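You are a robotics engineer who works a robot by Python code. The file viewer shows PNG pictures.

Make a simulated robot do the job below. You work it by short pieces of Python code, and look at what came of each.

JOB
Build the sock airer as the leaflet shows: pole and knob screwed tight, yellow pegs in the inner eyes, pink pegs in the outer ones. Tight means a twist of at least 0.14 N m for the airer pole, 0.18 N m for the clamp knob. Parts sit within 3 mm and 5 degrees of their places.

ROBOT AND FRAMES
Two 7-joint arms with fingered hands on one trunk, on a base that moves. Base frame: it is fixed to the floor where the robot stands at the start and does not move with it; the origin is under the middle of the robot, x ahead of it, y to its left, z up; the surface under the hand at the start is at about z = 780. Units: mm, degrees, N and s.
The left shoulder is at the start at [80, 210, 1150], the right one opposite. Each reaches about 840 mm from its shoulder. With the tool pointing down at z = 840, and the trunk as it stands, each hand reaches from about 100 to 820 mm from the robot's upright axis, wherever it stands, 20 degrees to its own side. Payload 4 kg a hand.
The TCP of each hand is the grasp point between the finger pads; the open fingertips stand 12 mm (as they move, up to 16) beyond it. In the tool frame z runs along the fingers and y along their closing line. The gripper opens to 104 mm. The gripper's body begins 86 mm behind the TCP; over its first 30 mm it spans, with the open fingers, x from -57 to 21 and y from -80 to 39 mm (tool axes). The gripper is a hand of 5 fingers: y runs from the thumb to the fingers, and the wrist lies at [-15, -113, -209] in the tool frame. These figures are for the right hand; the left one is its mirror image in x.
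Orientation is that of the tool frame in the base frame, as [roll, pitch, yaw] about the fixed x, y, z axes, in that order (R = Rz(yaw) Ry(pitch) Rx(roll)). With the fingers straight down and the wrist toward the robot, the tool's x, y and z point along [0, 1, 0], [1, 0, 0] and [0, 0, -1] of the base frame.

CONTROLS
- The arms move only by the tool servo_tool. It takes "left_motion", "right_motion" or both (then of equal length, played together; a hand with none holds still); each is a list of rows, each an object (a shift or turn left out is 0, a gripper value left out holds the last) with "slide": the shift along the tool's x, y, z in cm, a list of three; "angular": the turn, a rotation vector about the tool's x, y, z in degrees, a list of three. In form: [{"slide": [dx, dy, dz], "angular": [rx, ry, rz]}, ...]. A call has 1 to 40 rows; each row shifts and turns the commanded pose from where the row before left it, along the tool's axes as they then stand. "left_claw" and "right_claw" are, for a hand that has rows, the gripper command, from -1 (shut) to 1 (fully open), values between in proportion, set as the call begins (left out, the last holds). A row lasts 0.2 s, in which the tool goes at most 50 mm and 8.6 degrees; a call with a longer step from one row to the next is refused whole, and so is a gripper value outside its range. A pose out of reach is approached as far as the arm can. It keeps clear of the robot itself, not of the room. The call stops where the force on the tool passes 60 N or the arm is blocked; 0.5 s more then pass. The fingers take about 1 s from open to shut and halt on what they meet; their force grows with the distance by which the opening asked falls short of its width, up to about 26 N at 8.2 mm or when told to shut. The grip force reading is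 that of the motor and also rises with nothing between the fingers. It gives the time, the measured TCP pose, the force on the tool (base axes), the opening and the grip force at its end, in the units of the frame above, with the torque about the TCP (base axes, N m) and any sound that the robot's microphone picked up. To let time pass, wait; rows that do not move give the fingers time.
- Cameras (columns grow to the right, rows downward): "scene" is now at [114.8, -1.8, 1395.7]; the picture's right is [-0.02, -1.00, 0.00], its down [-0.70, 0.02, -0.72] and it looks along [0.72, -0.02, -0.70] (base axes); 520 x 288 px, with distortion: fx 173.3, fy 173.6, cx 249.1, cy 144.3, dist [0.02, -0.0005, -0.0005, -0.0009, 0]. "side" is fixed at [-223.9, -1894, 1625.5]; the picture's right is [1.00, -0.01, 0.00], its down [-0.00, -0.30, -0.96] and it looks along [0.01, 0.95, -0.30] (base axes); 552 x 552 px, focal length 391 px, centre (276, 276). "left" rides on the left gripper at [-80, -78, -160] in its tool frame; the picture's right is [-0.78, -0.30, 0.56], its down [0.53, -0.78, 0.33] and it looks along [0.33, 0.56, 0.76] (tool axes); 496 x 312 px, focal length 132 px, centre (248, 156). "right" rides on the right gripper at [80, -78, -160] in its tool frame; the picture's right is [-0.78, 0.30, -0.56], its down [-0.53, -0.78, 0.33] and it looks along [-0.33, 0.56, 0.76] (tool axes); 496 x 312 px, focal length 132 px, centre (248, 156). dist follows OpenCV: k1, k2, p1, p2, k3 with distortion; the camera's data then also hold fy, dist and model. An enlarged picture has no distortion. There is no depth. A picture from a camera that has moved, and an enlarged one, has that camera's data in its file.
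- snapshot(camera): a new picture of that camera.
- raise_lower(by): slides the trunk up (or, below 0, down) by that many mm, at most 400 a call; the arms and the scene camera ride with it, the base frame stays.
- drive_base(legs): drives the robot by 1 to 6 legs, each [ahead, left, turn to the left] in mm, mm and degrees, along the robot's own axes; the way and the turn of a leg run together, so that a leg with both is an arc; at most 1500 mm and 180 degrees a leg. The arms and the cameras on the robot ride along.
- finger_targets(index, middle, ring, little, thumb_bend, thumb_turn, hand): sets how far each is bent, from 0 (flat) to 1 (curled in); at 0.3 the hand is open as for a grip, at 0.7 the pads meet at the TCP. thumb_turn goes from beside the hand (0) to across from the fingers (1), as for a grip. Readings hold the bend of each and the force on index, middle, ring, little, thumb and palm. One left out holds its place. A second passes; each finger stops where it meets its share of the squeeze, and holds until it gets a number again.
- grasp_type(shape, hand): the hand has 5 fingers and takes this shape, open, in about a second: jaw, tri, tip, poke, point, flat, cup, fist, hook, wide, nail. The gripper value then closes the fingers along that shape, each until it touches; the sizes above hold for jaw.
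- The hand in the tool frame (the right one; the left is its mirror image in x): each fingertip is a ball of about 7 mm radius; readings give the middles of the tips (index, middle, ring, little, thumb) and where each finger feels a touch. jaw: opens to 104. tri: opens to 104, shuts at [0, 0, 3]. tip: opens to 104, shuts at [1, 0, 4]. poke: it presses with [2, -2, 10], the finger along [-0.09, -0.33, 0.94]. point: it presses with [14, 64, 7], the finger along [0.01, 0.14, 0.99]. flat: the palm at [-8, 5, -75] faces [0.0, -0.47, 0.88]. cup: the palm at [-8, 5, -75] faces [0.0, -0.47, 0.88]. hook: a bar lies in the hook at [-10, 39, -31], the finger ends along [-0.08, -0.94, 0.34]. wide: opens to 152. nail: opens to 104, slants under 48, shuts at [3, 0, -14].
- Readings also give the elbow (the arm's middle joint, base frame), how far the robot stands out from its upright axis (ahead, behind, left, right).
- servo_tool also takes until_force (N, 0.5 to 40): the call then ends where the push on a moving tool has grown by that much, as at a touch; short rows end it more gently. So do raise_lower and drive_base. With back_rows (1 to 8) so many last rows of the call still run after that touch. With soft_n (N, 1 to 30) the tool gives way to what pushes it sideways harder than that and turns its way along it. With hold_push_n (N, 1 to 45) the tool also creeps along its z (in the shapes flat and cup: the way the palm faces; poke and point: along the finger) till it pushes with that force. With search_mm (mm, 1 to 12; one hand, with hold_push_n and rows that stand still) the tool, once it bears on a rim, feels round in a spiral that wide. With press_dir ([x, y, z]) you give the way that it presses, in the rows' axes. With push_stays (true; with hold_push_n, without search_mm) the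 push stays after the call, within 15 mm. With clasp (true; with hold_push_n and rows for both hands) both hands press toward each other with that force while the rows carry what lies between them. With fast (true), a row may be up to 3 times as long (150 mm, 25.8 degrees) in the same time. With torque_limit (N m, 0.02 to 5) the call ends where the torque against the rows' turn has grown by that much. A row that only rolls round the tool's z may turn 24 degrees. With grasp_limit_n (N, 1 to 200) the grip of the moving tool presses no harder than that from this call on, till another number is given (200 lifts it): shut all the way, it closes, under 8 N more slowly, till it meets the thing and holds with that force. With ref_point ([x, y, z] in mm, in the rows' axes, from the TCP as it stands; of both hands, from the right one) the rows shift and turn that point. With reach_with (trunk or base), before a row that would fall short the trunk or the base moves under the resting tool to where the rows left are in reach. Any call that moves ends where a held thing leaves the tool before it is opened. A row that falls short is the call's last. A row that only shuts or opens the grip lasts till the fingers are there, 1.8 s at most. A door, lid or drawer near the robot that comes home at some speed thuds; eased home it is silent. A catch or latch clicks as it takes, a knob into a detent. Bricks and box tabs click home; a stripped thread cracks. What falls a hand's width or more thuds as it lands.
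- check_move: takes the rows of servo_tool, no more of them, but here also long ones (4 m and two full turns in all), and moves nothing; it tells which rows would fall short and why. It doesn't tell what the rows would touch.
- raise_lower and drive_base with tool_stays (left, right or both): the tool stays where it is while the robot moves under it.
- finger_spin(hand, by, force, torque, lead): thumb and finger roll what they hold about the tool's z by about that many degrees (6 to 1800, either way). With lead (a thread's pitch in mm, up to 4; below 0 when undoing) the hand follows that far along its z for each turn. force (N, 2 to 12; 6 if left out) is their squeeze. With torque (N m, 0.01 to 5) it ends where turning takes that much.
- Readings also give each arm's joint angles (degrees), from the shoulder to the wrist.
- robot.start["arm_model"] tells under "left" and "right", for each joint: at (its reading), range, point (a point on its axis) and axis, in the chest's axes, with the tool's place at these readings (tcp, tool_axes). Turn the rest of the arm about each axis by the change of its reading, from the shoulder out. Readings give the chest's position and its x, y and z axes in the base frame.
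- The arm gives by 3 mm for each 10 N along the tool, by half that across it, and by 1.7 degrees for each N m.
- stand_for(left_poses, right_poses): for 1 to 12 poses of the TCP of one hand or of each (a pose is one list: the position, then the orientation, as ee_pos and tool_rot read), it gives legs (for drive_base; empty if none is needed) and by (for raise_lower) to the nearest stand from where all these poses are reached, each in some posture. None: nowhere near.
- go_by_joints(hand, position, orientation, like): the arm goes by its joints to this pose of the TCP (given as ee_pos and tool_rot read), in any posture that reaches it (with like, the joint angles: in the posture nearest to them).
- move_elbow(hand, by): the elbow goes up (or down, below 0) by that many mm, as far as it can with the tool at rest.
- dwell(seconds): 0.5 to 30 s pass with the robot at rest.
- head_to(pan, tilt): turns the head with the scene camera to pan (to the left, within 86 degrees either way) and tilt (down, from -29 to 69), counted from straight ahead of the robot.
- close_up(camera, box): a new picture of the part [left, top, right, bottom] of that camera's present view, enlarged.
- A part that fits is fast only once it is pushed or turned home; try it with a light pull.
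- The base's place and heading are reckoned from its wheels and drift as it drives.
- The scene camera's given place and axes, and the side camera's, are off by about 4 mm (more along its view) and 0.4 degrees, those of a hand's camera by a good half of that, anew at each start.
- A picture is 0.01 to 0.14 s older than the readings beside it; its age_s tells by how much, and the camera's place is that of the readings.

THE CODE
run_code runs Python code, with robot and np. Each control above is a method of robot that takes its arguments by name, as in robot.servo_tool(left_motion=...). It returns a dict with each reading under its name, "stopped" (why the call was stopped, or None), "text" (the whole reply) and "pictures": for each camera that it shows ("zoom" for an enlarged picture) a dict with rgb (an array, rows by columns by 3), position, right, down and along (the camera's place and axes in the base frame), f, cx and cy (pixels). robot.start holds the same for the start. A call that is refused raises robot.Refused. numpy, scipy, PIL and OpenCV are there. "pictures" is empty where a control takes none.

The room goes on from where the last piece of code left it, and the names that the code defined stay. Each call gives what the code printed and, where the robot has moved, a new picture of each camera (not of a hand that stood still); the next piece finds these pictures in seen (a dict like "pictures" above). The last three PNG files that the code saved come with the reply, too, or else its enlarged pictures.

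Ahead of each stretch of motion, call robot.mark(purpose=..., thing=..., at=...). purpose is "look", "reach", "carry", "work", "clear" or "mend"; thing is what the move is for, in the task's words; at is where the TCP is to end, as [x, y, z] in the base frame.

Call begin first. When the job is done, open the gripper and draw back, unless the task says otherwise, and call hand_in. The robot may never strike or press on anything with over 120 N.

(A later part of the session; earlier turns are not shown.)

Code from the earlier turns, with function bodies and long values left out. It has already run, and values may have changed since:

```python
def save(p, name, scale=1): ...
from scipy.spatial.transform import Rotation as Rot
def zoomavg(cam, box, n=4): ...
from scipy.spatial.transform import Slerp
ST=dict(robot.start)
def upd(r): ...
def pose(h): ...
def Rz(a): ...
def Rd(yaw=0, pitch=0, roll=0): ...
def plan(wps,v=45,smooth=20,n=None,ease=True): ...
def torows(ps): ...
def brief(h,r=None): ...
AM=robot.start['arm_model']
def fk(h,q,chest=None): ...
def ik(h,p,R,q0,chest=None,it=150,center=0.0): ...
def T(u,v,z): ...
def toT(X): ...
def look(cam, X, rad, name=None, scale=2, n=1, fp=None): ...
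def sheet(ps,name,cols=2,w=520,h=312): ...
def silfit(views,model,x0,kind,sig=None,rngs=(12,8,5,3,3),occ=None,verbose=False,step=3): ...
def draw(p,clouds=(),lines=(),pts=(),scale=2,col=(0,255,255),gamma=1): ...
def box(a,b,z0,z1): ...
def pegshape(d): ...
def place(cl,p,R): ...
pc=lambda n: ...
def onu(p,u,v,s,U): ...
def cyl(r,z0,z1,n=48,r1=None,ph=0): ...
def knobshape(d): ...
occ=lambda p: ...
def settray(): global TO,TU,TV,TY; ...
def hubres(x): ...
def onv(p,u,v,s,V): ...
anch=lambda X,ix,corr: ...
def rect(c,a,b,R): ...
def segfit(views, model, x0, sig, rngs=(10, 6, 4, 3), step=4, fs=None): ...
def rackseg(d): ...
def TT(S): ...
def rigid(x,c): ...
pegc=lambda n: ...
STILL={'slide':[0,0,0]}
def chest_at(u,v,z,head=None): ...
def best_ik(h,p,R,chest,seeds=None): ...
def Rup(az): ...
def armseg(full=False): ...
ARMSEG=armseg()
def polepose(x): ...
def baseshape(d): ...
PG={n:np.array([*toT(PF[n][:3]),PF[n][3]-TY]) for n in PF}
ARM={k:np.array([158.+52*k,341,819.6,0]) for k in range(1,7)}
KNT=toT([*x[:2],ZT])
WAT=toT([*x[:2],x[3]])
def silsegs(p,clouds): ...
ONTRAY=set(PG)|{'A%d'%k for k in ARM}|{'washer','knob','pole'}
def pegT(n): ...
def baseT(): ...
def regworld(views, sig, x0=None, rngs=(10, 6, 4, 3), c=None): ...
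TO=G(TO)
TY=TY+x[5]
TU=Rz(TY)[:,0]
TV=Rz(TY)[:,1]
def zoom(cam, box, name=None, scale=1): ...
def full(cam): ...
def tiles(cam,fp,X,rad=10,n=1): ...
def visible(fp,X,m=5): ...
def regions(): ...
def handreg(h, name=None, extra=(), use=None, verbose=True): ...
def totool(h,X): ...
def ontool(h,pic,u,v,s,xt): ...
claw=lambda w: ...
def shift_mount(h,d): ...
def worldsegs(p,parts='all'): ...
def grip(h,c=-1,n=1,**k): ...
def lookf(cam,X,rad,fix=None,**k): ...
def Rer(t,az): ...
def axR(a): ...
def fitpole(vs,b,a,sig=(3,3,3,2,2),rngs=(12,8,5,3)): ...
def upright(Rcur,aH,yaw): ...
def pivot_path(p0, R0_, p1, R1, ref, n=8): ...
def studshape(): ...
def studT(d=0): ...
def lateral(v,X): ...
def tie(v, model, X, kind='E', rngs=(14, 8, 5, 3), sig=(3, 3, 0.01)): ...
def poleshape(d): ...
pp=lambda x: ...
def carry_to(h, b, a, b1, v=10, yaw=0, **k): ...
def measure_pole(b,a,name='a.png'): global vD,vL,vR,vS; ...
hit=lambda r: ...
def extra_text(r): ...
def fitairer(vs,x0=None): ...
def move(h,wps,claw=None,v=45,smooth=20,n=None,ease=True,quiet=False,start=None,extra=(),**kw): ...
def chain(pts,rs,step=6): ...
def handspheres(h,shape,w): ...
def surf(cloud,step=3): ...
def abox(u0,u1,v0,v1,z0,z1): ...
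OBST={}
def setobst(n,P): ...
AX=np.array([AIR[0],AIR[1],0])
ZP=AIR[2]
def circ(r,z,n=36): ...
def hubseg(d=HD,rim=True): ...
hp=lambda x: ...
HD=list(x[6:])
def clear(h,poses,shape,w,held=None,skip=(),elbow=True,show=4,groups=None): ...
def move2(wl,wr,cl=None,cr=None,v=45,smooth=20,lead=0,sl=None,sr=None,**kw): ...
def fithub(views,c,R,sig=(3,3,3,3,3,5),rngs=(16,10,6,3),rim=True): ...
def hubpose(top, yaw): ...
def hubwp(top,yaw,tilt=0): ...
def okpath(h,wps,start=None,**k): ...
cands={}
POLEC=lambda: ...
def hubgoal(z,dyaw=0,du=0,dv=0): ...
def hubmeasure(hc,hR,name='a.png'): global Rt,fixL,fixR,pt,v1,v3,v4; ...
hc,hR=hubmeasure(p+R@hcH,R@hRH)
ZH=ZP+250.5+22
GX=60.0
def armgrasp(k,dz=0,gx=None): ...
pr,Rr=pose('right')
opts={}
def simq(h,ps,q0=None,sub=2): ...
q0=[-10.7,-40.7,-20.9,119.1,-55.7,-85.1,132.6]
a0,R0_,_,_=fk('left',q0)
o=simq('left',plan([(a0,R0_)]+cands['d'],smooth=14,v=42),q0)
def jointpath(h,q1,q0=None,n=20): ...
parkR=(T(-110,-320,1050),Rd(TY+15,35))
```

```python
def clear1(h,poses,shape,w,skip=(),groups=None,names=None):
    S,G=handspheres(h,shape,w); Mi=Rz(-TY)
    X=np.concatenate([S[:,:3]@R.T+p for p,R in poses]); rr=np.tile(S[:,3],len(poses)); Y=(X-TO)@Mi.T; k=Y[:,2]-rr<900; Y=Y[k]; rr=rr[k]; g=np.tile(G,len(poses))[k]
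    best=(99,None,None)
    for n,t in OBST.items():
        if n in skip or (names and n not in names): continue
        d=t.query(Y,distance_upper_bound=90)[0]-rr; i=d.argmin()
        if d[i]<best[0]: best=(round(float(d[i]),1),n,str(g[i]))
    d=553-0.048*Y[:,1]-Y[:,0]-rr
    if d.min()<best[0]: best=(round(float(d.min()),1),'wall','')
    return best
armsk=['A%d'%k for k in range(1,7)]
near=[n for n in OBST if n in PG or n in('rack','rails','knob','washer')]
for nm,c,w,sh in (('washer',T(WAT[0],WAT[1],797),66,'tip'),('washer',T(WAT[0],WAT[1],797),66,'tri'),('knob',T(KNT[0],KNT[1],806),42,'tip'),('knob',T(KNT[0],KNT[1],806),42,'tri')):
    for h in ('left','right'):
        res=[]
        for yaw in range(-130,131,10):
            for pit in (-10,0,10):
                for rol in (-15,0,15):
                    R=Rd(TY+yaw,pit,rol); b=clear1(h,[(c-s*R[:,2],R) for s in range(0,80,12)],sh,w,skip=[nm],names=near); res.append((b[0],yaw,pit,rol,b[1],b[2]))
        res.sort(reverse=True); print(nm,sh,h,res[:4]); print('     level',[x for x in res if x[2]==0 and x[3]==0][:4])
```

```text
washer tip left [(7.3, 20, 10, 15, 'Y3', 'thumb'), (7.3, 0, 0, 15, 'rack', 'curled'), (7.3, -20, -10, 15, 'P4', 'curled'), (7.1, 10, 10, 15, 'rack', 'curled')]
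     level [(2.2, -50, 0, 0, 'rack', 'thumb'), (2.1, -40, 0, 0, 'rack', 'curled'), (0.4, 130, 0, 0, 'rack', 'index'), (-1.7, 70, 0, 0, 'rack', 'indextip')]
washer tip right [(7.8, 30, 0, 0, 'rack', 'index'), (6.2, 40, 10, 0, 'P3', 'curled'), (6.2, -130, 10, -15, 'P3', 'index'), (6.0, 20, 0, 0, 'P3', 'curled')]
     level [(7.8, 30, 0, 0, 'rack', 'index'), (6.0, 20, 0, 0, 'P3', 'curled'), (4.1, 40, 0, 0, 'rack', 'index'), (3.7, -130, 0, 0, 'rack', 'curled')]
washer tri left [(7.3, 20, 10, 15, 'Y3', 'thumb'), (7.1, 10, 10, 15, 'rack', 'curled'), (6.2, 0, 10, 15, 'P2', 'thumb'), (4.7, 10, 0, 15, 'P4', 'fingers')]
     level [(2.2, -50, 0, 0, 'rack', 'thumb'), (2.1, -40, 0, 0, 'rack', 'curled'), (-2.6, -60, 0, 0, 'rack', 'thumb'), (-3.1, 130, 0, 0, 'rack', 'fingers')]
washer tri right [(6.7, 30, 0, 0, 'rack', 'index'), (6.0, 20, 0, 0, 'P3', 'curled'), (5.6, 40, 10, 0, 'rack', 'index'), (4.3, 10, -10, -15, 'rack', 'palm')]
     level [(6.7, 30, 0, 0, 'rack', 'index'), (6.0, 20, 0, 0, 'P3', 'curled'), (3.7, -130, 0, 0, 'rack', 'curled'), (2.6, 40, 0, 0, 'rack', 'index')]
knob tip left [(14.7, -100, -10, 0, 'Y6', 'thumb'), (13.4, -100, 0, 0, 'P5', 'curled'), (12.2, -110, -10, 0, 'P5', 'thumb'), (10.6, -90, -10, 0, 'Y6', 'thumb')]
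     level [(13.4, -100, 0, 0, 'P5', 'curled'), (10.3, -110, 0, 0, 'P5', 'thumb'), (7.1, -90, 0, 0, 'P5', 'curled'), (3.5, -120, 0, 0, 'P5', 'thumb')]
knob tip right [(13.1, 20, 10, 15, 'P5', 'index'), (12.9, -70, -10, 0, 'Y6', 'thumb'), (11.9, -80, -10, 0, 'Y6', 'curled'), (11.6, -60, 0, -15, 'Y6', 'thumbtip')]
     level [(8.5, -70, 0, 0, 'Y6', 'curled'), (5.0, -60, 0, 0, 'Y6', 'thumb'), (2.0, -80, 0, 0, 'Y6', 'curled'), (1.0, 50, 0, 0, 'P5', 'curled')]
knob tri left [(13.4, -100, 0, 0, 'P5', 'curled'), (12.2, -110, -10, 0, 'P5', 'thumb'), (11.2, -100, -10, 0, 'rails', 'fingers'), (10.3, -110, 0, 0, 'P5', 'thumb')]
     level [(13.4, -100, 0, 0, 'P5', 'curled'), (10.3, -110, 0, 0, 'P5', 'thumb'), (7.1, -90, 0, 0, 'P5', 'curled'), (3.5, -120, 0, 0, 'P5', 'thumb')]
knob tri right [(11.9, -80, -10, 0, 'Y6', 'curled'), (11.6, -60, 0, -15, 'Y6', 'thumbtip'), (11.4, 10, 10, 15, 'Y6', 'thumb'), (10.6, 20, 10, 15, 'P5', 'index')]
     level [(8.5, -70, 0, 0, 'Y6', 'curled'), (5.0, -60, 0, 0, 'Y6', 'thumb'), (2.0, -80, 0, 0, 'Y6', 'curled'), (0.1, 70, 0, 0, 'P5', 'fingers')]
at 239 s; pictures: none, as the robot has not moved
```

```python
p,R=pose('left'); g,Rg=armgrasp(1)
robot.mark(purpose='clear',thing='hub',at=(p+[0,0,55]).tolist())
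rows=[STILL]*2+torows(plan([(p,R),(p+[0,0,58],R)],v=22))
r=upd(robot.servo_tool(left_motion=rows,left_claw=1.0)); brief('left')
p,R=pose('left')
wl=[(p+[0,0,20]+30*TV,R),(T(220,-10,1140),Rd(TY-30)),(T(250,220,1000),Rd(TY-5)),(g+[0,0,100],Rg),(g+[0,0,50],Rg)]
ps=plan([(p,R)]+wl); o=simq('left',ps); print(o[-1]); clear('left',ps,'tri',60)
robot.mark(purpose='reach',thing='airer arm 1',at=g.tolist())
r=move('left',wl,claw=claw(34))
ptR,RtR,fixR=handreg('right',verbose=False)
X=[hc,T(AX[0],AX[1],ZP+245)]
v1=lookf('right',X,42,fixR,n=2); v3=look('scene',X,42,n=2)
hc,hR,info=fithub([v1,v3],hc,hR,sig=(2,2,2,6,6,5),rngs=(12,6,3))
print('top centre - axis',toT(hc)-[*AX[:2],ZH],'lean',np.degrees([hR[:,2]@TU,hR[:,2]@TV]),'az',np.degrees(np.arctan2(hR[:,0]@TV,hR[:,0]@TU)),info['n'],info['med'])
sheet([draw(v,POLEC(),lines=hubseg(HD)@hR.T+hc,scale=1) for v in (v1,v3)],'a.png')
```

```text
left t 241.4 pos [752.2, -259.7, 1140.7] rot [177.8, 12.9, 63.1] F [-1.1, 1.1, 0.2] T [0.01, 0.02, -0.03] open 102.8 grip 0.1 ff [0.0, 0.0, 0.1, 0.1, 0.1, 0.0] q [-72.3, 63.4, 28.3, 87.3, -23.6, -101.6, 2.5] elbow [492.0, -112.6, 1094.3] stopped None
(array([-49.2 ,   6.83,  67.38, 109.11,   5.65, -76.75, -19.3 ]), np.float64(0.23360016793956723), array([-157.23,  200.01,  947.98]))
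clear: [('rack', (17.7, 'thumbtip', 17)), ('P6', (19.3, 'thumbtip', 17)), ('pole', (26.7, 'fingers', 0)), ('A2', (36.4, 'indextip', 17))]
17 rows; err [2.67 0.3  1.3 ] [-0.16 -0.23 -0.47]
left t 245.8 pos [739.1, 230.0, 869.1] rot [179.8, 0.2, 99.4] F [0.5, -0.1, 0.6] T [-0.03, 0.0, -0.04] open 31.6 grip 0.0 ff [0.1, 0.0, 0.0, 0.0, 0.0, 0.0] q [-46.5, 5.7, 63.7, 109.2, 6.5, -76.4, -18.3] elbow [388.8, 94.2, 946.2] stopped None
  > left joints allow a turn about the tool's z of: [70.0, -210.0]
top centre - axis [-0.06  0.39  0.83] lean [-0.04  0.31] az -89.40952184610293 [408, 385] 0.36
at 246 s; pictures: scene, left, side, a.png
```

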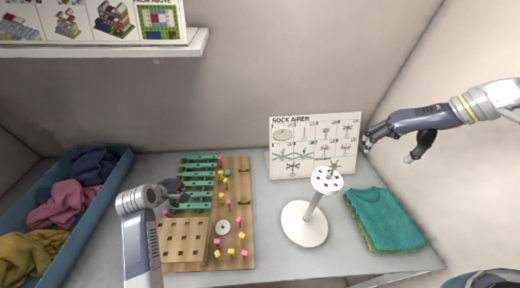

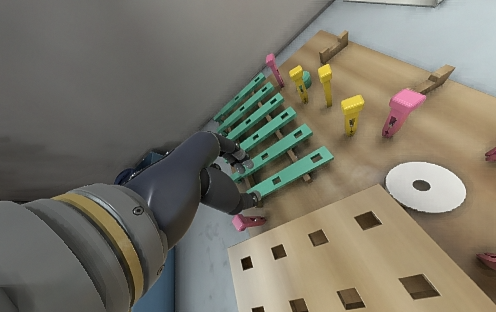

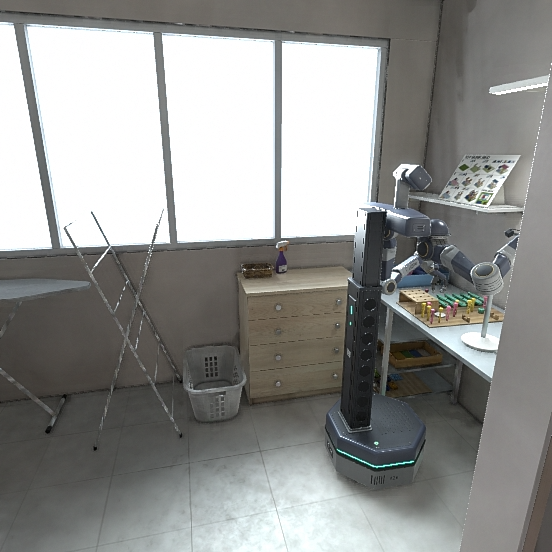

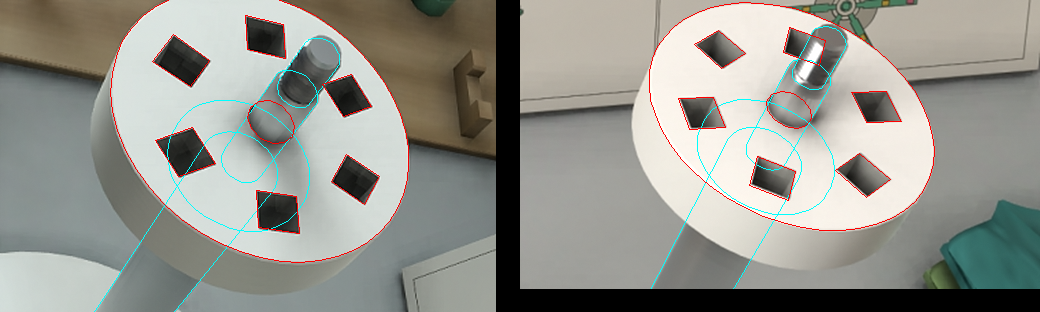

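```python
import inspect
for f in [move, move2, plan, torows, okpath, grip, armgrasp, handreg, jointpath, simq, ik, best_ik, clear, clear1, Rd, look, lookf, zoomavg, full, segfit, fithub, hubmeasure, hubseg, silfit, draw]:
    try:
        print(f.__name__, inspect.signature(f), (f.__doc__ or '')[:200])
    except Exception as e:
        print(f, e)
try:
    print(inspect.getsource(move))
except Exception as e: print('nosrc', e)
print(pose('left'), pose('right'))
print(list(OBST.keys()), ONTRAY)
```

```text
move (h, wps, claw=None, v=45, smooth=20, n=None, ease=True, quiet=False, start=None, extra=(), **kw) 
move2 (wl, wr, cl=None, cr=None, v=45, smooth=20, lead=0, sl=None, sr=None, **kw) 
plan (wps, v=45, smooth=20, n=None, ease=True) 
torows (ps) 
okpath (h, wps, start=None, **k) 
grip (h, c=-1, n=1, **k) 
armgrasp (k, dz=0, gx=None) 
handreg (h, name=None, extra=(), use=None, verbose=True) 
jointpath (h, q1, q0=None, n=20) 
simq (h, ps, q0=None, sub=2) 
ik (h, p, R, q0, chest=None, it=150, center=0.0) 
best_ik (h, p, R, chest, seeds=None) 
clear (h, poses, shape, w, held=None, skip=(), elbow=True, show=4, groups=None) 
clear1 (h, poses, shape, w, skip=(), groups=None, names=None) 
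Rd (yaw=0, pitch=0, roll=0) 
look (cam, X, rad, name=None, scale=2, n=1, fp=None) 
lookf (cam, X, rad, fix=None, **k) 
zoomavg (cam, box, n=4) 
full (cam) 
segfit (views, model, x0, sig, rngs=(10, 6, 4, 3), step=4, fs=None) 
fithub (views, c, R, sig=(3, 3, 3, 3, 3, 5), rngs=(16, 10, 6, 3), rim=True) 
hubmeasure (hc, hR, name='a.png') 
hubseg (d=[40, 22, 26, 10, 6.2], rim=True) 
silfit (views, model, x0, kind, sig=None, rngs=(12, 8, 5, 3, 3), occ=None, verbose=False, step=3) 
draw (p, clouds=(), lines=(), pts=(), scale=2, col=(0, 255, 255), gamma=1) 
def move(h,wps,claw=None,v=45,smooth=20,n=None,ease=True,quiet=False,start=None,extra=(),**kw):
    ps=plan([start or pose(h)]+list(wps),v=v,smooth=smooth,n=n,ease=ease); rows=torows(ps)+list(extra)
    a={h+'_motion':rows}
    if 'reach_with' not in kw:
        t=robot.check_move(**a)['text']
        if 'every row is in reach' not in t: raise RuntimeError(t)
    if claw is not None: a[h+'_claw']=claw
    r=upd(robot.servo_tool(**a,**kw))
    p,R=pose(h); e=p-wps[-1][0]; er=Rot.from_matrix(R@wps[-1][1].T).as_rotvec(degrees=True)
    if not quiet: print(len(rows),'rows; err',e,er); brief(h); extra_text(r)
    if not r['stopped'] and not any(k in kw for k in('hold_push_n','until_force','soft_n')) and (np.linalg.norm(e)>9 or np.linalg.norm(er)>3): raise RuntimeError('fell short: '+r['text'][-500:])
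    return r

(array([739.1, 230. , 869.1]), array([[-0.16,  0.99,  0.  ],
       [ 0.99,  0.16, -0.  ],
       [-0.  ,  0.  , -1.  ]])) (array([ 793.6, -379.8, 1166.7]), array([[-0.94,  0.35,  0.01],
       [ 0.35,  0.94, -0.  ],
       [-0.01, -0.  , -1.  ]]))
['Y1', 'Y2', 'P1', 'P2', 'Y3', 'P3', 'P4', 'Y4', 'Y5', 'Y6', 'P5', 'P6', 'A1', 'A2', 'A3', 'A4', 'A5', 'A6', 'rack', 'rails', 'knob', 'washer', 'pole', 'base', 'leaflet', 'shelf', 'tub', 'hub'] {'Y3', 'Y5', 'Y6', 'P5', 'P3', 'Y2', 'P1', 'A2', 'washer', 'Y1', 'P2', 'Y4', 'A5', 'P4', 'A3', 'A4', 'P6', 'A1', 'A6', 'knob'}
at 246 s; pictures: none, as the robot has not moved
```

```python
a=full('scene'); b=full('side'); c=full('left'); d=full('right')
```

```text
at 246 s; pictures: none, as the robot has not moved
```

```python
save(a,'a.png',2); save(b,'b.png',2); sheet([c,d],'c.png')
```

```text
at 246 s; pictures: a.png, b.png, c.png
```

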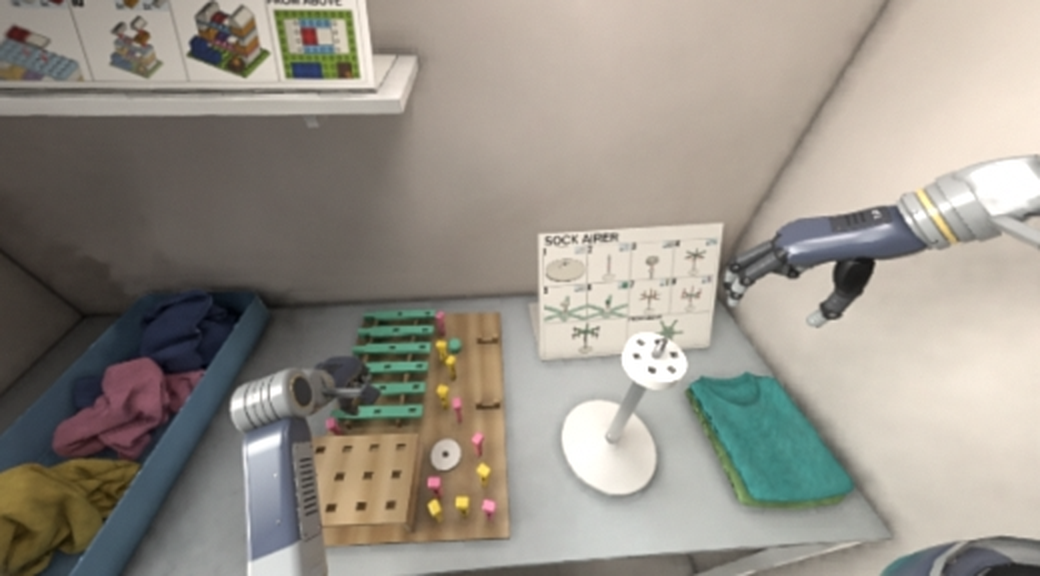

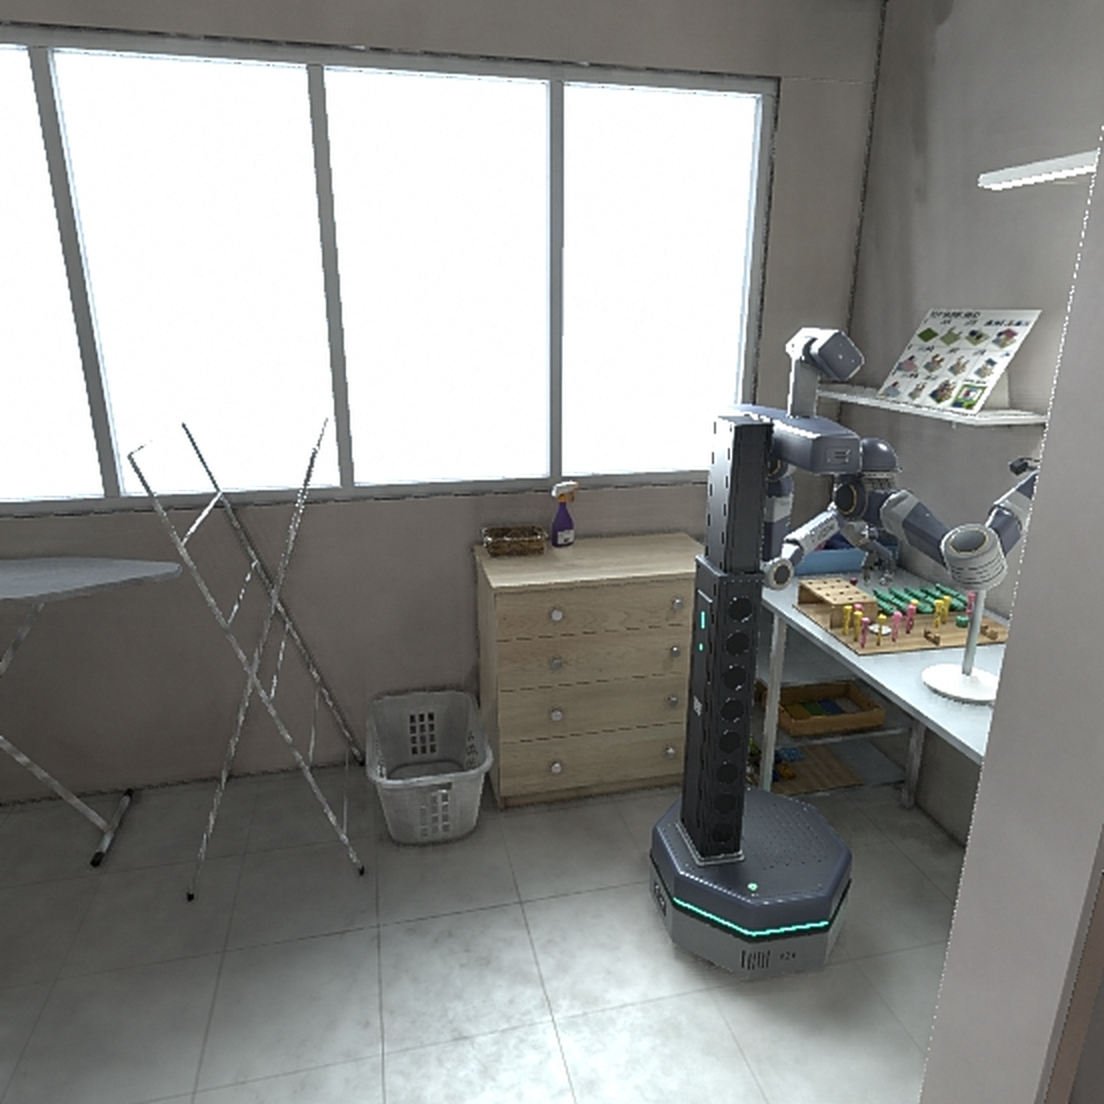

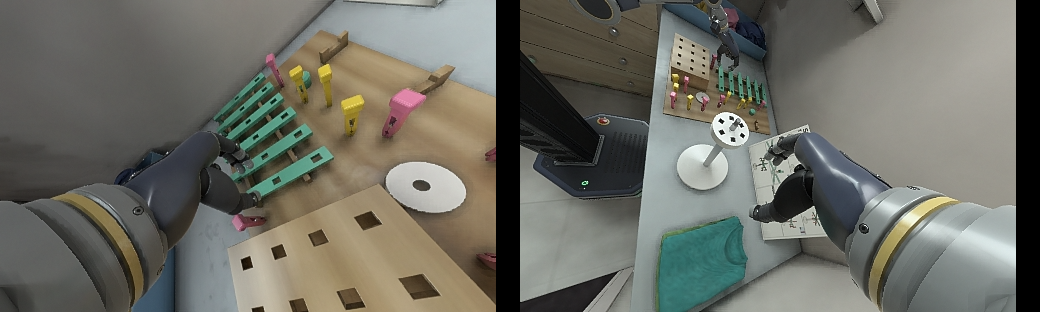

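```python
print(AM['right']['range'],AM['left']['range'])
print(ARMSEG); print(ARM, GX, hc, hR, toT(hc))
save(a,'a.png',1)
```

```text
[[-107.0, 107.0], [-66.0, 124.0], [-147.0, 147.0], [2.0, 147.0], [-164.0, 164.0], [-115.0, 115.0], [-172.0, 172.0]] [[-107.0, 107.0], [-66.0, 124.0], [-147.0, 147.0], [2.0, 147.0], [-164.0, 164.0], [-115.0, 115.0], [-172.0, 172.0]]
[[[ -7.   -7.    0. ]
  [ 24.   -7.    0. ]]

 [[ 24.   -7.    0. ]
  [ 24.  -11.    0. ]]

 [[ 24.  -11.    0. ]
  [174.  -11.    0. ]]

 [[174.  -11.    0. ]
  [174.   11.    0. ]]

 [[174.   11.    0. ]
  [ 24.   11.    0. ]]

 [[ 24.   11.    0. ]
  [ 24.    7.    0. ]]

 [[ 24.    7.    0. ]
  [ -7.    7.    0. ]]

 [[ -7.    7.    0. ]
  [ -7.   -7.    0. ]]

 [[ 77.7  -5.1   0. ]
  [ 92.3  -5.1   0. ]]

 [[ 92.3  -5.1   0. ]
  [ 92.3   5.1   0. ]]

 [[ 92.3   5.1   0. ]
  [ 77.7   5.1   0. ]]

 [[ 77.7   5.1   0. ]
  [ 77.7  -5.1   0. ]]

 [[147.7  -5.1   0. ]
  [162.3  -5.1   0. ]]

 [[162.3  -5.1   0. ]
  [162.3   5.1   0. ]]

 [[162.3   5.1   0. ]
  [147.7   5.1   0. ]]

 [[147.7   5.1   0. ]
  [147.7  -5.1   0. ]]]
{1: array([210. , 341. , 819.6,   0. ]), 2: array([262. , 341. , 819.6,   0. ]), 3: array([314. , 341. , 819.6,   0. ]), 4: array([366. , 341. , 819.6,   0. ]), 5: array([418. , 341. , 819.6,   0. ]), 6: array([470. , 341. , 819.6,   0. ])} 60.0 [ 756.11 -256.64 1086.48] [[ 0.18  0.98 -0.  ]
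 [-0.98  0.18  0.01]
 [ 0.01  0.    1.  ]] [ 146.03 -201.52 1086.48]
at 246 s; pictures: a.png
```

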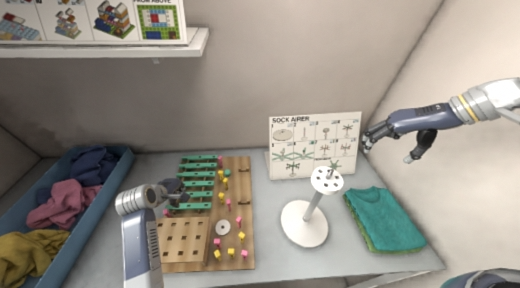

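```python
p=zoomavg('scene',[266,108,366,182],4); save(p,'a.png',2.5)
p=zoomavg('scene',[310,115,364,160],4); save(p,'b.png',2.5)
p=zoomavg('scene',[268,140,322,180],4); save(p,'c.png',2.5)
```

```text
at 246 s; pictures: a.png, b.png, c.png
```

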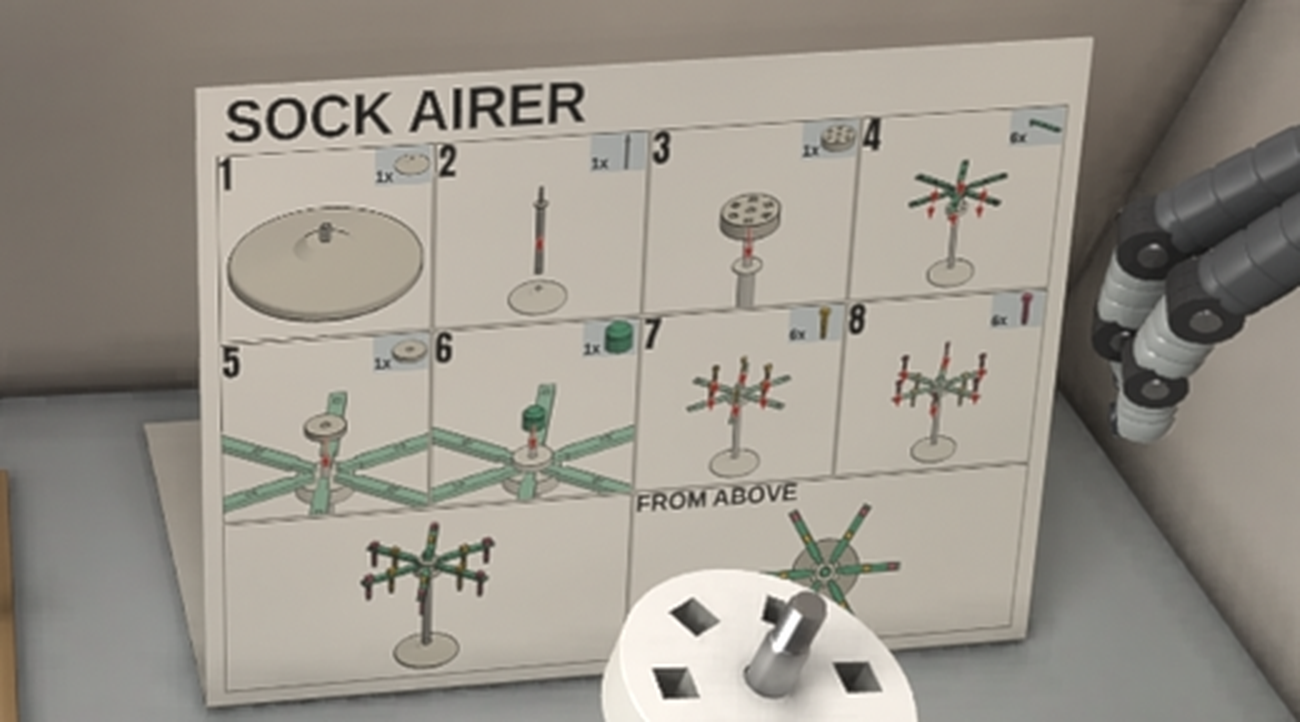

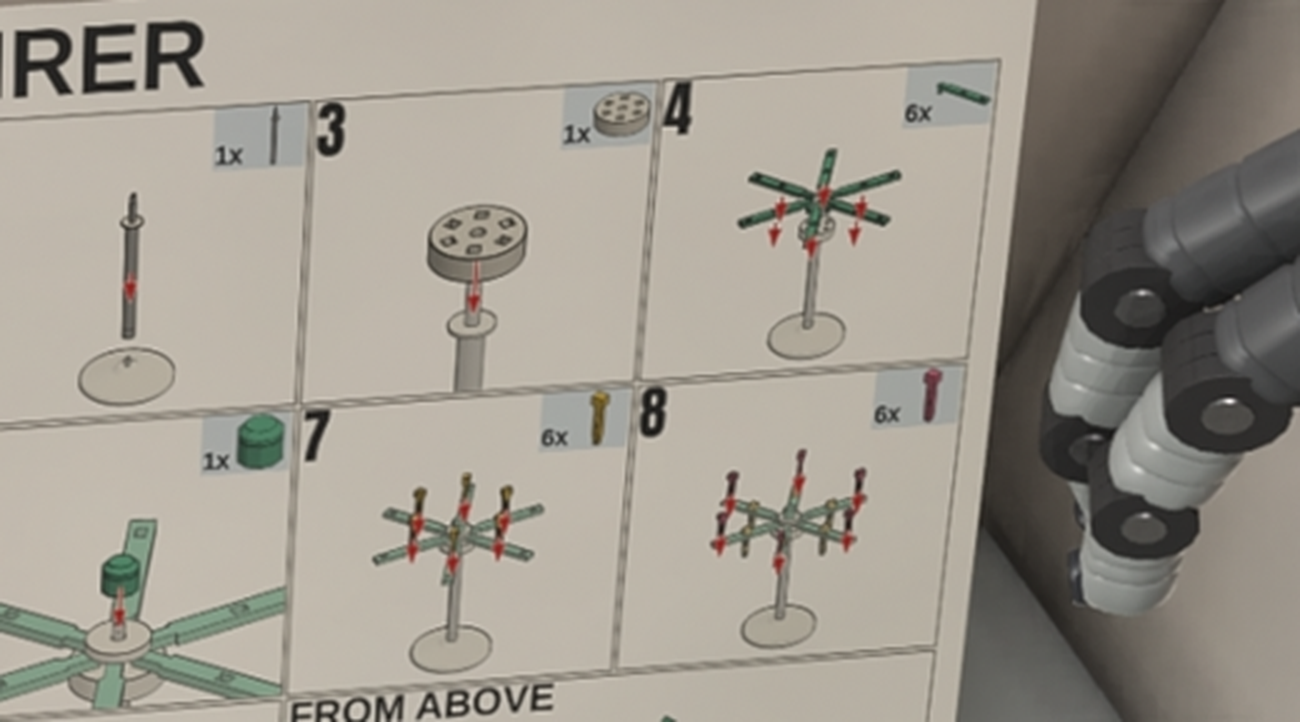

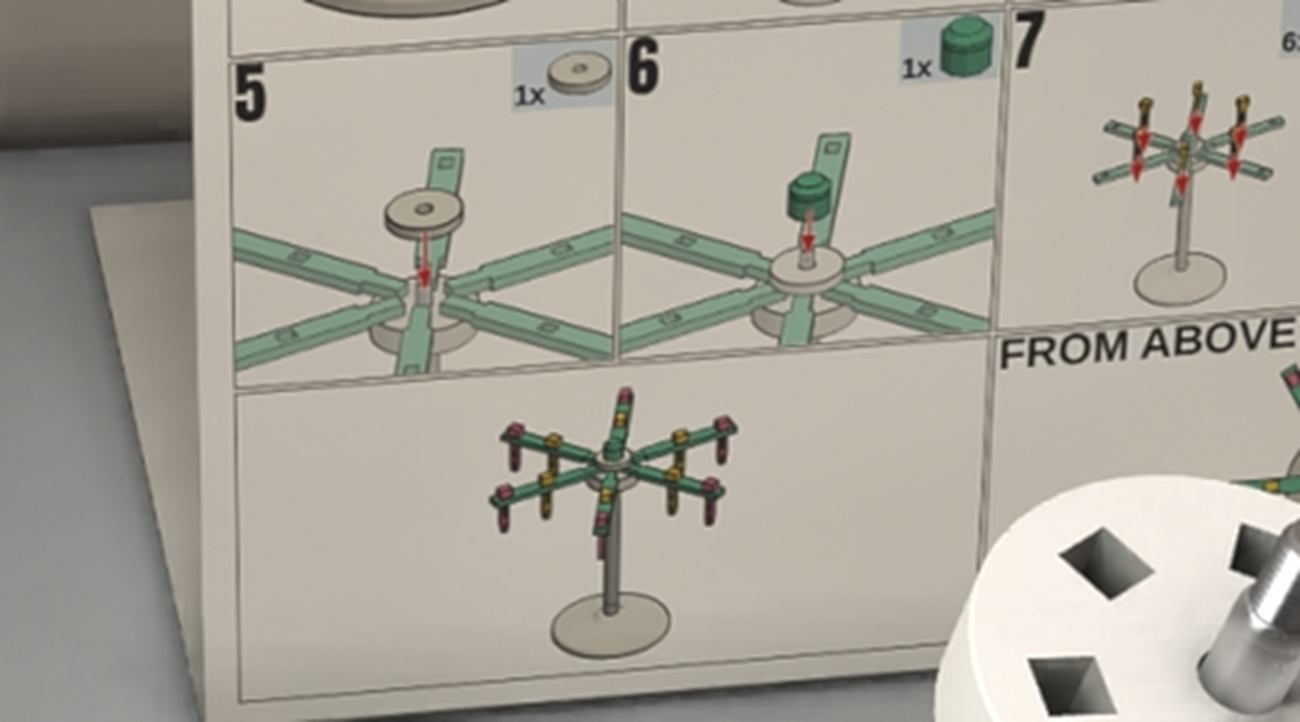

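```python
import time
print(AM['right']['at'],AM['left']['at'])
for h in ('left','right'):
    p,R,pts,axs=fk(h,ST[h+'_joint angles']); print(h,np.round([toT(x) for x in pts]))
SC=np.array(full('scene')['position']); SD=np.array(full('side')['position']); print(toT(SC),toT(SD))
def nullfam(h,p,R,q0,step=4,n=60):
    lim=np.array(AM[h]['range']); out=[]
    q0,e,pts=ik(h,p,R,q0); 
    if e>1: return []
    for sg in (1,-1):
        q=q0.copy(); prev=None; L=[]
        for i in range(n):
            pp,RR,pts,axs=fk(h,q); J=np.concatenate([np.cross(axs,pp-pts).T,200*axs.T]); nv=np.linalg.svd(J)[2][-1]
            if prev is None: nv=nv*sg*np.sign(nv[2] if abs(nv[2])>0.05 else nv[0])
            elif nv@prev<0: nv=-nv
            prev=nv; q2=q+nv*step
            if (q2<lim[:,0]).any() or (q2>lim[:,1]).any(): break
            q,e,pts=ik(h,p,R,q2)
            if e>1: break
            L.append(q.copy())
        out.append(L)
    return out[1][::-1]+[q0]+out[0]
def armballs(h,q,shape='tri',w=30):
    p,R,pts,axs=fk(h,q); S,G=handspheres(h,shape,w)
    return np.vstack([np.c_[S[:,:3]@R.T+p,S[:,3]],np.array(chain([pts[5],pts[3],pts[1]],[48,62,55],25))])
def los(o,X,B):
    d=X-o; t=np.clip((B[:,:3]-o)@d/(d@d),0,1); return (np.linalg.norm(B[:,:3]-o-t[:,None]*d,axis=1)-B[:,3]).min()
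pI=T(AX[0],AX[1]-86.1,ZH+8+25); tgt=T(AX[0],AX[1]-26,ZH+10)
for yaw in (0,):
  F=nullfam('left',pI,Rd(TY+yaw),ST['left_joint angles'])
  for q in F[::4]:
    B=armballs('left',q); print(np.round(q),np.round(toT(fk('left',q)[2][3])),'scene',round(los(SC,tgt,B)),'side',round(los(SD,tgt,B)))
print()
p,R=pose('left')
for q in nullfam('left',p,R,ST['left_joint angles'])[::5]: print(np.round(q),np.round(toT(fk('left',q)[2][3])))
print()
p,R=pose('right')
for q in nullfam('right',p,R,ST['right_joint angles'])[::5]: print(np.round(q),np.round(toT(fk('right',q)[2][3])))
save(a,'a.png',0.3)
```

```text
[12.41, 54.4, -2.64, 95.56, 9.0, -112.98, -3.87] [27.01, 55.85, -16.62, 99.83, 23.64, -114.5, 4.71]
left [[-161.  235. 1317.]
 [-161.  235. 1247.]
 [-155.  228. 1157.]
 [-159.  207.  947.]
 [ -83.  235. 1001.]
 [  97.  297. 1077.]
 [ 139.  296. 1021.]]
right [[-163. -185. 1317.]
 [-163. -185. 1247.]
 [-147. -273. 1236.]
 [-126. -480. 1200.]
 [ -52. -452. 1258.]
 [ 113. -434. 1376.]
 [ 135. -398. 1320.]]
[-126.62   22.47 1492.4 ] [-1100.13 -1646.67  1625.5 ]
[ -55.  114. -137.   40.  103.  -79.   88.] [   4.   22. 1381.] scene -15 side 13
[ -52.  111. -125.   40.   93.  -83.   88.] [  20.   25. 1365.] scene -12 side 13
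[ -50.  108. -114.   40.   83.  -87.   88.] [  33.   27. 1346.] scene -11 side 13
[ -49.  104. -104.   40.   72.  -91.   88.] [  43.   28. 1324.] scene -14 side 13
[-48. 100. -93.  40.  62. -94.  86.] [  49.   26. 1301.] scene -19 side 13
[-49.  96. -83.  40.  51. -97.  84.] [  51.   23. 1277.] scene -25 side 13
[ -49.   93.  -72.   40.   40. -100.   81.] [  48.   18. 1254.] scene -32 side 13
[ -51.   89.  -62.   40.   29. -102.   78.] [  41.   12. 1232.] scene -40 side 13
[ -53.   86.  -52.   40.   18. -104.   74.] [  30.    5. 1213.] scene -45 side 13
[ -56.   83.  -41.   40.    7. -105.   71.] [  16.   -3. 1197.] scene -41 side 13
[ -59.   81.  -31.   40.   -4. -105.   67.] [   0.  -11. 1183.] scene -30 side 13
[ -62.   80.  -20.   40.  -15. -104.   63.] [ -19.  -20. 1174.] scene -20 side 13
[ -66.   79.  -10.   40.  -25. -103.   60.] [ -39.  -29. 1168.] scene -9 side 13
[ -69.   78.    1.   40.  -36. -101.   56.] [ -60.  -37. 1166.] scene 2 side 13
[-73.  79.  12.  40. -46. -99.  54.] [ -81.  -45. 1169.] scene 13 side 13
[-77.  80.  23.  41. -57. -96.  51.] [-102.  -51. 1175.] scene 23 side 13
[-80.  82.  34.  40. -67. -92.  49.] [-122.  -57. 1186.] scene 31 side 13
[-83.  84.  44.  40. -78. -89.  48.] [-140.  -62. 1201.] scene 38 side 13
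[-86.  87.  55.  40. -88. -85.  48.] [-155.  -65. 1219.] scene 44 side 13
[-87.  90.  66.  40. -99. -81.  48.] [-167.  -66. 1240.] scene 47 side 13
[ -89.   94.   76.   40. -110.  -77.   49.] [-175.  -65. 1263.] scene 49 side 13
[ -89.   98.   87.   40. -121.  -74.   51.] [-179.  -63. 1286.] scene 49 side 13
[ -89.  102.   97.   40. -132.  -71.   53.] [-178.  -59. 1309.] scene 46 side 13
[ -88.  105.  107.   40. -143.  -68.   56.] [-173.  -54. 1331.] scene 41 side 13
[ -87.  109.  117.   40. -154.  -66.   59.] [-165.  -48. 1351.] scene 32 side 13

[ 86.  37. -98. 109.  23. -66.  23.] [-168.  418. 1009.]
[ 88.  25. -91. 109.  19. -70.  11.] [-176.  361.  974.]
[ 86.  14. -81. 109.  15. -73.  -0.] [-176.  303.  954.]
[ 76.   7. -67. 109.  12. -75.  -7.] [-171.  269.  948.]
[ 63.   5. -52. 109.  11. -75.  -9.] [-169.  254.  947.]
[ 50.   4. -38. 109.  10. -76. -11.] [-167.  246.  946.]
[ 36.   3. -23. 109.   9. -76. -12.] [-166.  241.  946.]
[ 22.   3.  -9. 109.   9. -76. -13.] [-165.  236.  946.]
[  8.   3.   6. 109.   9. -76. -14.] [-164.  232.  946.]
[ -5.   3.  20. 109.   8. -76. -14.] [-163.  228.  946.]
[-19.   4.  35. 109.   8. -76. -15.] [-161.  223.  946.]
[-33.   5.  49. 109.   7. -76. -17.] [-159.  216.  947.]
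[-46.   7.  64. 109.   6. -77. -19.] [-156.  204.  948.]
[-57.  12.  78. 109.   4. -77. -25.] [-146.  176.  952.]
[-61.  22.  89. 109.  -2. -77. -35.] [-123.  127.  969.]
[-59.  34.  97. 109.  -7. -76. -48.] [ -91.   78. 1000.]
[-56.  47. 103. 109. -13. -74. -60.] [ -54.   41. 1044.]
[-51.  59. 110. 109. -18. -71. -73.] [ -15.   20. 1096.]
[-46.  70. 116. 109. -23. -66. -86.] [  23.   16. 1152.]
[-40.  81. 123. 109. -26. -61. -98.] [  57.   30. 1209.]
[ -32.   90.  131.  109.  -28.  -56. -111.] [  83.   60. 1261.]
[ -24.   98.  140.  109.  -29.  -50. -123.] [ 102.  101. 1305.]

[ 90. 122. -95.  90. 156. -70. -70.] [-182. -438. 1408.]
[ 90. 113. -86.  90. 145. -75. -61.] [-182. -462. 1362.]
[ 88. 104. -76.  90. 133. -81. -54.] [-173. -479. 1312.]
[ 85.  94. -67.  90. 123. -89. -48.] [-156. -486. 1260.]
[ 80.  85. -57.  90. 113. -98. -43.] [-129. -482. 1211.]
[  74.   78.  -46.   90.  104. -107.  -40.] [ -97. -468. 1168.]
at 246 s; pictures: a.png
```

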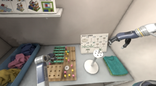

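```python
p0,R0_=pose('left'); fpL=full('left')
def preview(h,fp,pX,RX,lines,clouds=()):
    p,R=pose(h); f=lambda X:(np.array(X)-pX)@RX@R.T+p
    return draw(fp,[f(c) for c in clouds],lines=[f(l) for l in lines],scale=2)
ims=[]
for az,dz in ((-90,10),(-150,10)):
    RX=Rd(TY+az+90); pX=T(AX[0]+86.1*np.cos(np.radians(az)),AX[1]+86.1*np.sin(np.radians(az)),ZH+1+8.2+20+dz)
    Ra=Rz(TY+az); ao=T(AX[0]+26.1*np.cos(np.radians(az)),AX[1]+26.1*np.sin(np.radians(az)),ZH+1+30+dz)
    ims.append(preview('left',fpL,pX,RX,list(hubseg(HD)@hR.T+hc)+list(ARMSEG@Ra.T+ao),[box(9,9,-10,-30)@Ra.T+ao]))
ims[0].save('a.png')
for az in (-90,-120,-150,-180,-210):
    RX=Rd(TY+az+90); pX=T(AX[0]+86.1*np.cos(np.radians(az)),AX[1]+86.1*np.sin(np.radians(az)),ZH+1+8.2+20+10)
    g=armgrasp(1); wps=[g,(g[0]+[0,0,90],g[1]),(T(190,60,1130),Rd(TY+(az+90)*0.5)),(pX+[0,0,40],RX),(pX,RX)]
    ps=plan([pose('left')]+wps); o=simq('left',ps); q=o[-1][0]; B=armballs('left',q)
    tg=T(AX[0]+26.1*np.cos(np.radians(az)),AX[1]+26.1*np.sin(np.radians(az)),ZH+10)
    print(az,np.round(q),np.round(o[-1][2]),max(x[1] for x in o),'scene',round(los(SC,tg,B)),round(los(SC,hc,B)),'side',round(los(SD,tg,B)))
```

```text
-90 [-76.  81.  22.  40. -56. -96.  51.] [ -99.  -52. 1179.] 0.2005196312816466 scene 21 28 side 15
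-120 [-83.  71.  27.  66. -46. -94.  16.] [-136.  -42. 1131.] 0.19930728376154963 scene 13 26 side 5
-150 [-89.  70.  41.  82. -36. -97. -22.] [-169.  -42. 1128.] 0.2082888015601209 scene -24 -12 side -3
-180 [ -91.   80.   59.   87.  -38. -107.  -63.] [-183.  -58. 1182.] 0.29620437672703104 scene -35 -44 side 19
-210 [ -85.   98.   82.   79.  -61. -113. -105.] [-156.  -63. 1287.] 0.2978227213578484 scene -45 -44 side 42
at 246 s; pictures: a.png
```

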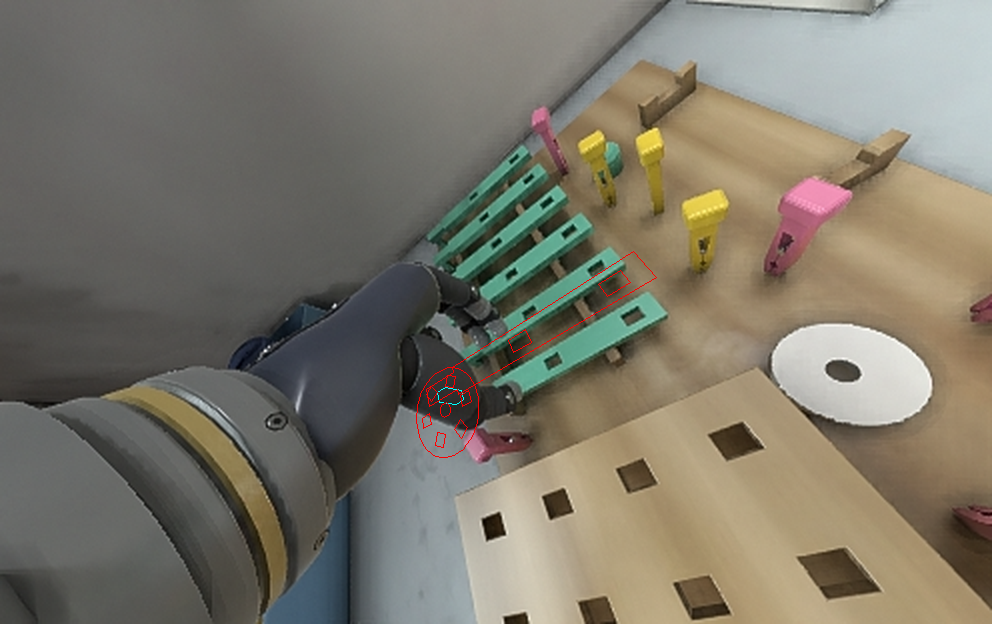

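```python
rng_=np.random.default_rng(0)
CAMR=np.array([80,-78,-160.]); CRr=np.array([[-0.78,0.30,-0.56],[-0.53,-0.78,0.33],[-0.33,0.56,0.76]])
def TTm(B): return np.c_[(B[:,:3]-TO)@Rz(-TY).T,B[:,3]]
def envclear(Y,sweep=False):
    r=np.hypot(Y[:,0]-AX[0],Y[:,1]-AX[1]); z=Y[:,2]
    def cy(rad,z0,z1): return (np.hypot(np.clip(r-rad,0,None),np.clip(np.maximum(z0-z,z-z1),0,None))-Y[:,3]).min()
    d={'pole':cy(12,780,1125),'hub':cy(40,1060,1090),'base':cy(110,779,805),
       'table':(np.hypot(np.clip(-40-0.04*Y[:,1]-Y[:,0],0,None),np.clip(np.maximum(z-815,730-z),0,None))-Y[:,3]).min(),
       'rwall':(Y[:,1]+645-Y[:,3]).min(),'leaf':(343+np.clip(z-779,0,None)*0.56-Y[:,0]-Y[:,3]).min()}
    if sweep: d['sweep']=cy(200,1015,1130)
    return d
pR,RR_=pose('right'); qR=np.array(ST['right_joint angles'],float); lim=np.array(AM['right']['range'])
def evalpark(x,verbose=False):
    wps=[(T(*x[0:3]),Rd(TY+x[3],x[4],x[5])),(T(*x[6:9]),Rd(TY+x[9],x[10],x[11]))]
    ps=plan([(pR,RR_)]+wps,v=45,smooth=60); o=simq('right',ps,qR,sub=1)
    e=max(a[1] for a in o); Q=np.array([a[0] for a in o]); marg=np.minimum(Q-lim[:,0],lim[:,1]-Q).min()
    cl=min(min(envclear(TTm(armballs('right',q,'tri',70))).values()) for q in Q[::2])
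    B=armballs('right',Q[-1],'tri',70); Y=TTm(B); fin=envclear(Y,True); p,R=wps[-1]
    c=p+R@CAMR; d=CRr@(R.T@(tgt-c)); uv=132*d[:2]/max(d[2],1e-3); S,G=handspheres('right','tri',70); Bh=np.c_[S[:,:3]@R.T+p,S[:,3]][G!='camera']
    vis=los(c+(tgt-c)*0.1,tgt,Bh); sl=los(SD,tgt,B); ymin=(Y[:,1]-Y[:,3]).min()
    cost=e*5+np.clip(10-marg,0,None)*10+np.clip(45-cl,0,None)*3+np.clip(40-fin['sweep'],0,None)*3+np.clip(25-sl,0,None)*2+np.clip(-520-ymin,0,None)*1+len(ps)*3
    cost+=np.clip(abs(uv[0])-190,0,200)*1+np.clip(abs(uv[1])-115,0,200)*1+np.clip(25-vis,0,None)*2+np.linalg.norm(tgt-c)*0.15+np.clip(1050-c[2],0,None)*0.3
    if verbose: print('rows',len(ps)-1,'e',round(e,1),'marg',round(marg),'cl',round(cl),{k:round(v) for k,v in fin.items()},'cam',np.round(toT(c)),'uv',np.round(uv),'vis',round(vis),'side',round(sl),'vmin',round(ymin),'q',np.round(Q[-1]),'elbow',np.round(o[-1][2]))
    return cost
t0=time.time(); res=[]
for x0 in ([120,-380,1000,35,20,0, -20,-260,950,10,55,0],[130,-400,1020,30,20,0, 50,-400,920,0,50,0],[100,-400,1050,40,10,0,-80,-330,950,20,40,0]):
    x=np.array(x0,float); c=evalpark(x); sg=np.array([30,30,30,10,10,10]*2,float); t1=time.time()
    while time.time()-t1<14:
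        y=x+sg*rng_.normal(size=12)*(rng_.random(12)<0.4)*rng_.choice([0.4,1]); cy=evalpark(y)
        if cy<c: x,c=y,cy
    print(round(c),np.round(x)); evalpark(x,True); res.append((c,x))
save(a,'a.png',0.3)
```

```text
217 [ 160. -442. 1045.   34.   18.   -5.  -62. -288.  902.  -15.   38.   10.]
rows 13 e 0.2 marg 0 cl 77 {'pole': 173, 'hub': 191, 'base': 139, 'table': 78, 'rwall': 294, 'leaf': 444, 'sweep': 42} cam [-211. -197.  991.] uv [  -2. -110.] vis 58 side 188 vmin -351 q [ 102.  -29.   23.  113.   83. -115.  -93.] elbow [-121.  -31.  992.]
216 [ 134. -475. 1033.   30.   12.   -4.   23. -418.  928.    1.   50.    7.]
rows 12 e 0.3 marg 0 cl 51 {'pole': 207, 'hub': 205, 'base': 167, 'table': 69, 'rwall': 125, 'leaf': 381, 'sweep': 46} cam [-157. -361.  976.] uv [ -49. -116.] vis 65 side 148 vmin -520 q [ 107.    0.   -8.   91.   88. -106.  -85.] elbow [-160. -167.  946.]
223 [ 170. -381. 1121.   30.   46.    1.  -53. -375. 1034.  -20.   36.    2.]
rows 15 e 0.2 marg 0 cl 82 {'pole': 220, 'hub': 192, 'base': 175, 'table': 110, 'rwall': 224, 'leaf': 506, 'sweep': 32} cam [-177. -250. 1120.] uv [-79. -98.] vis 65 side 59 vmin -421 q [ 107.  -10.   17.  133.   86. -110.  -58.] elbow [-136. -118.  955.]
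at 246 s; pictures: a.png
```

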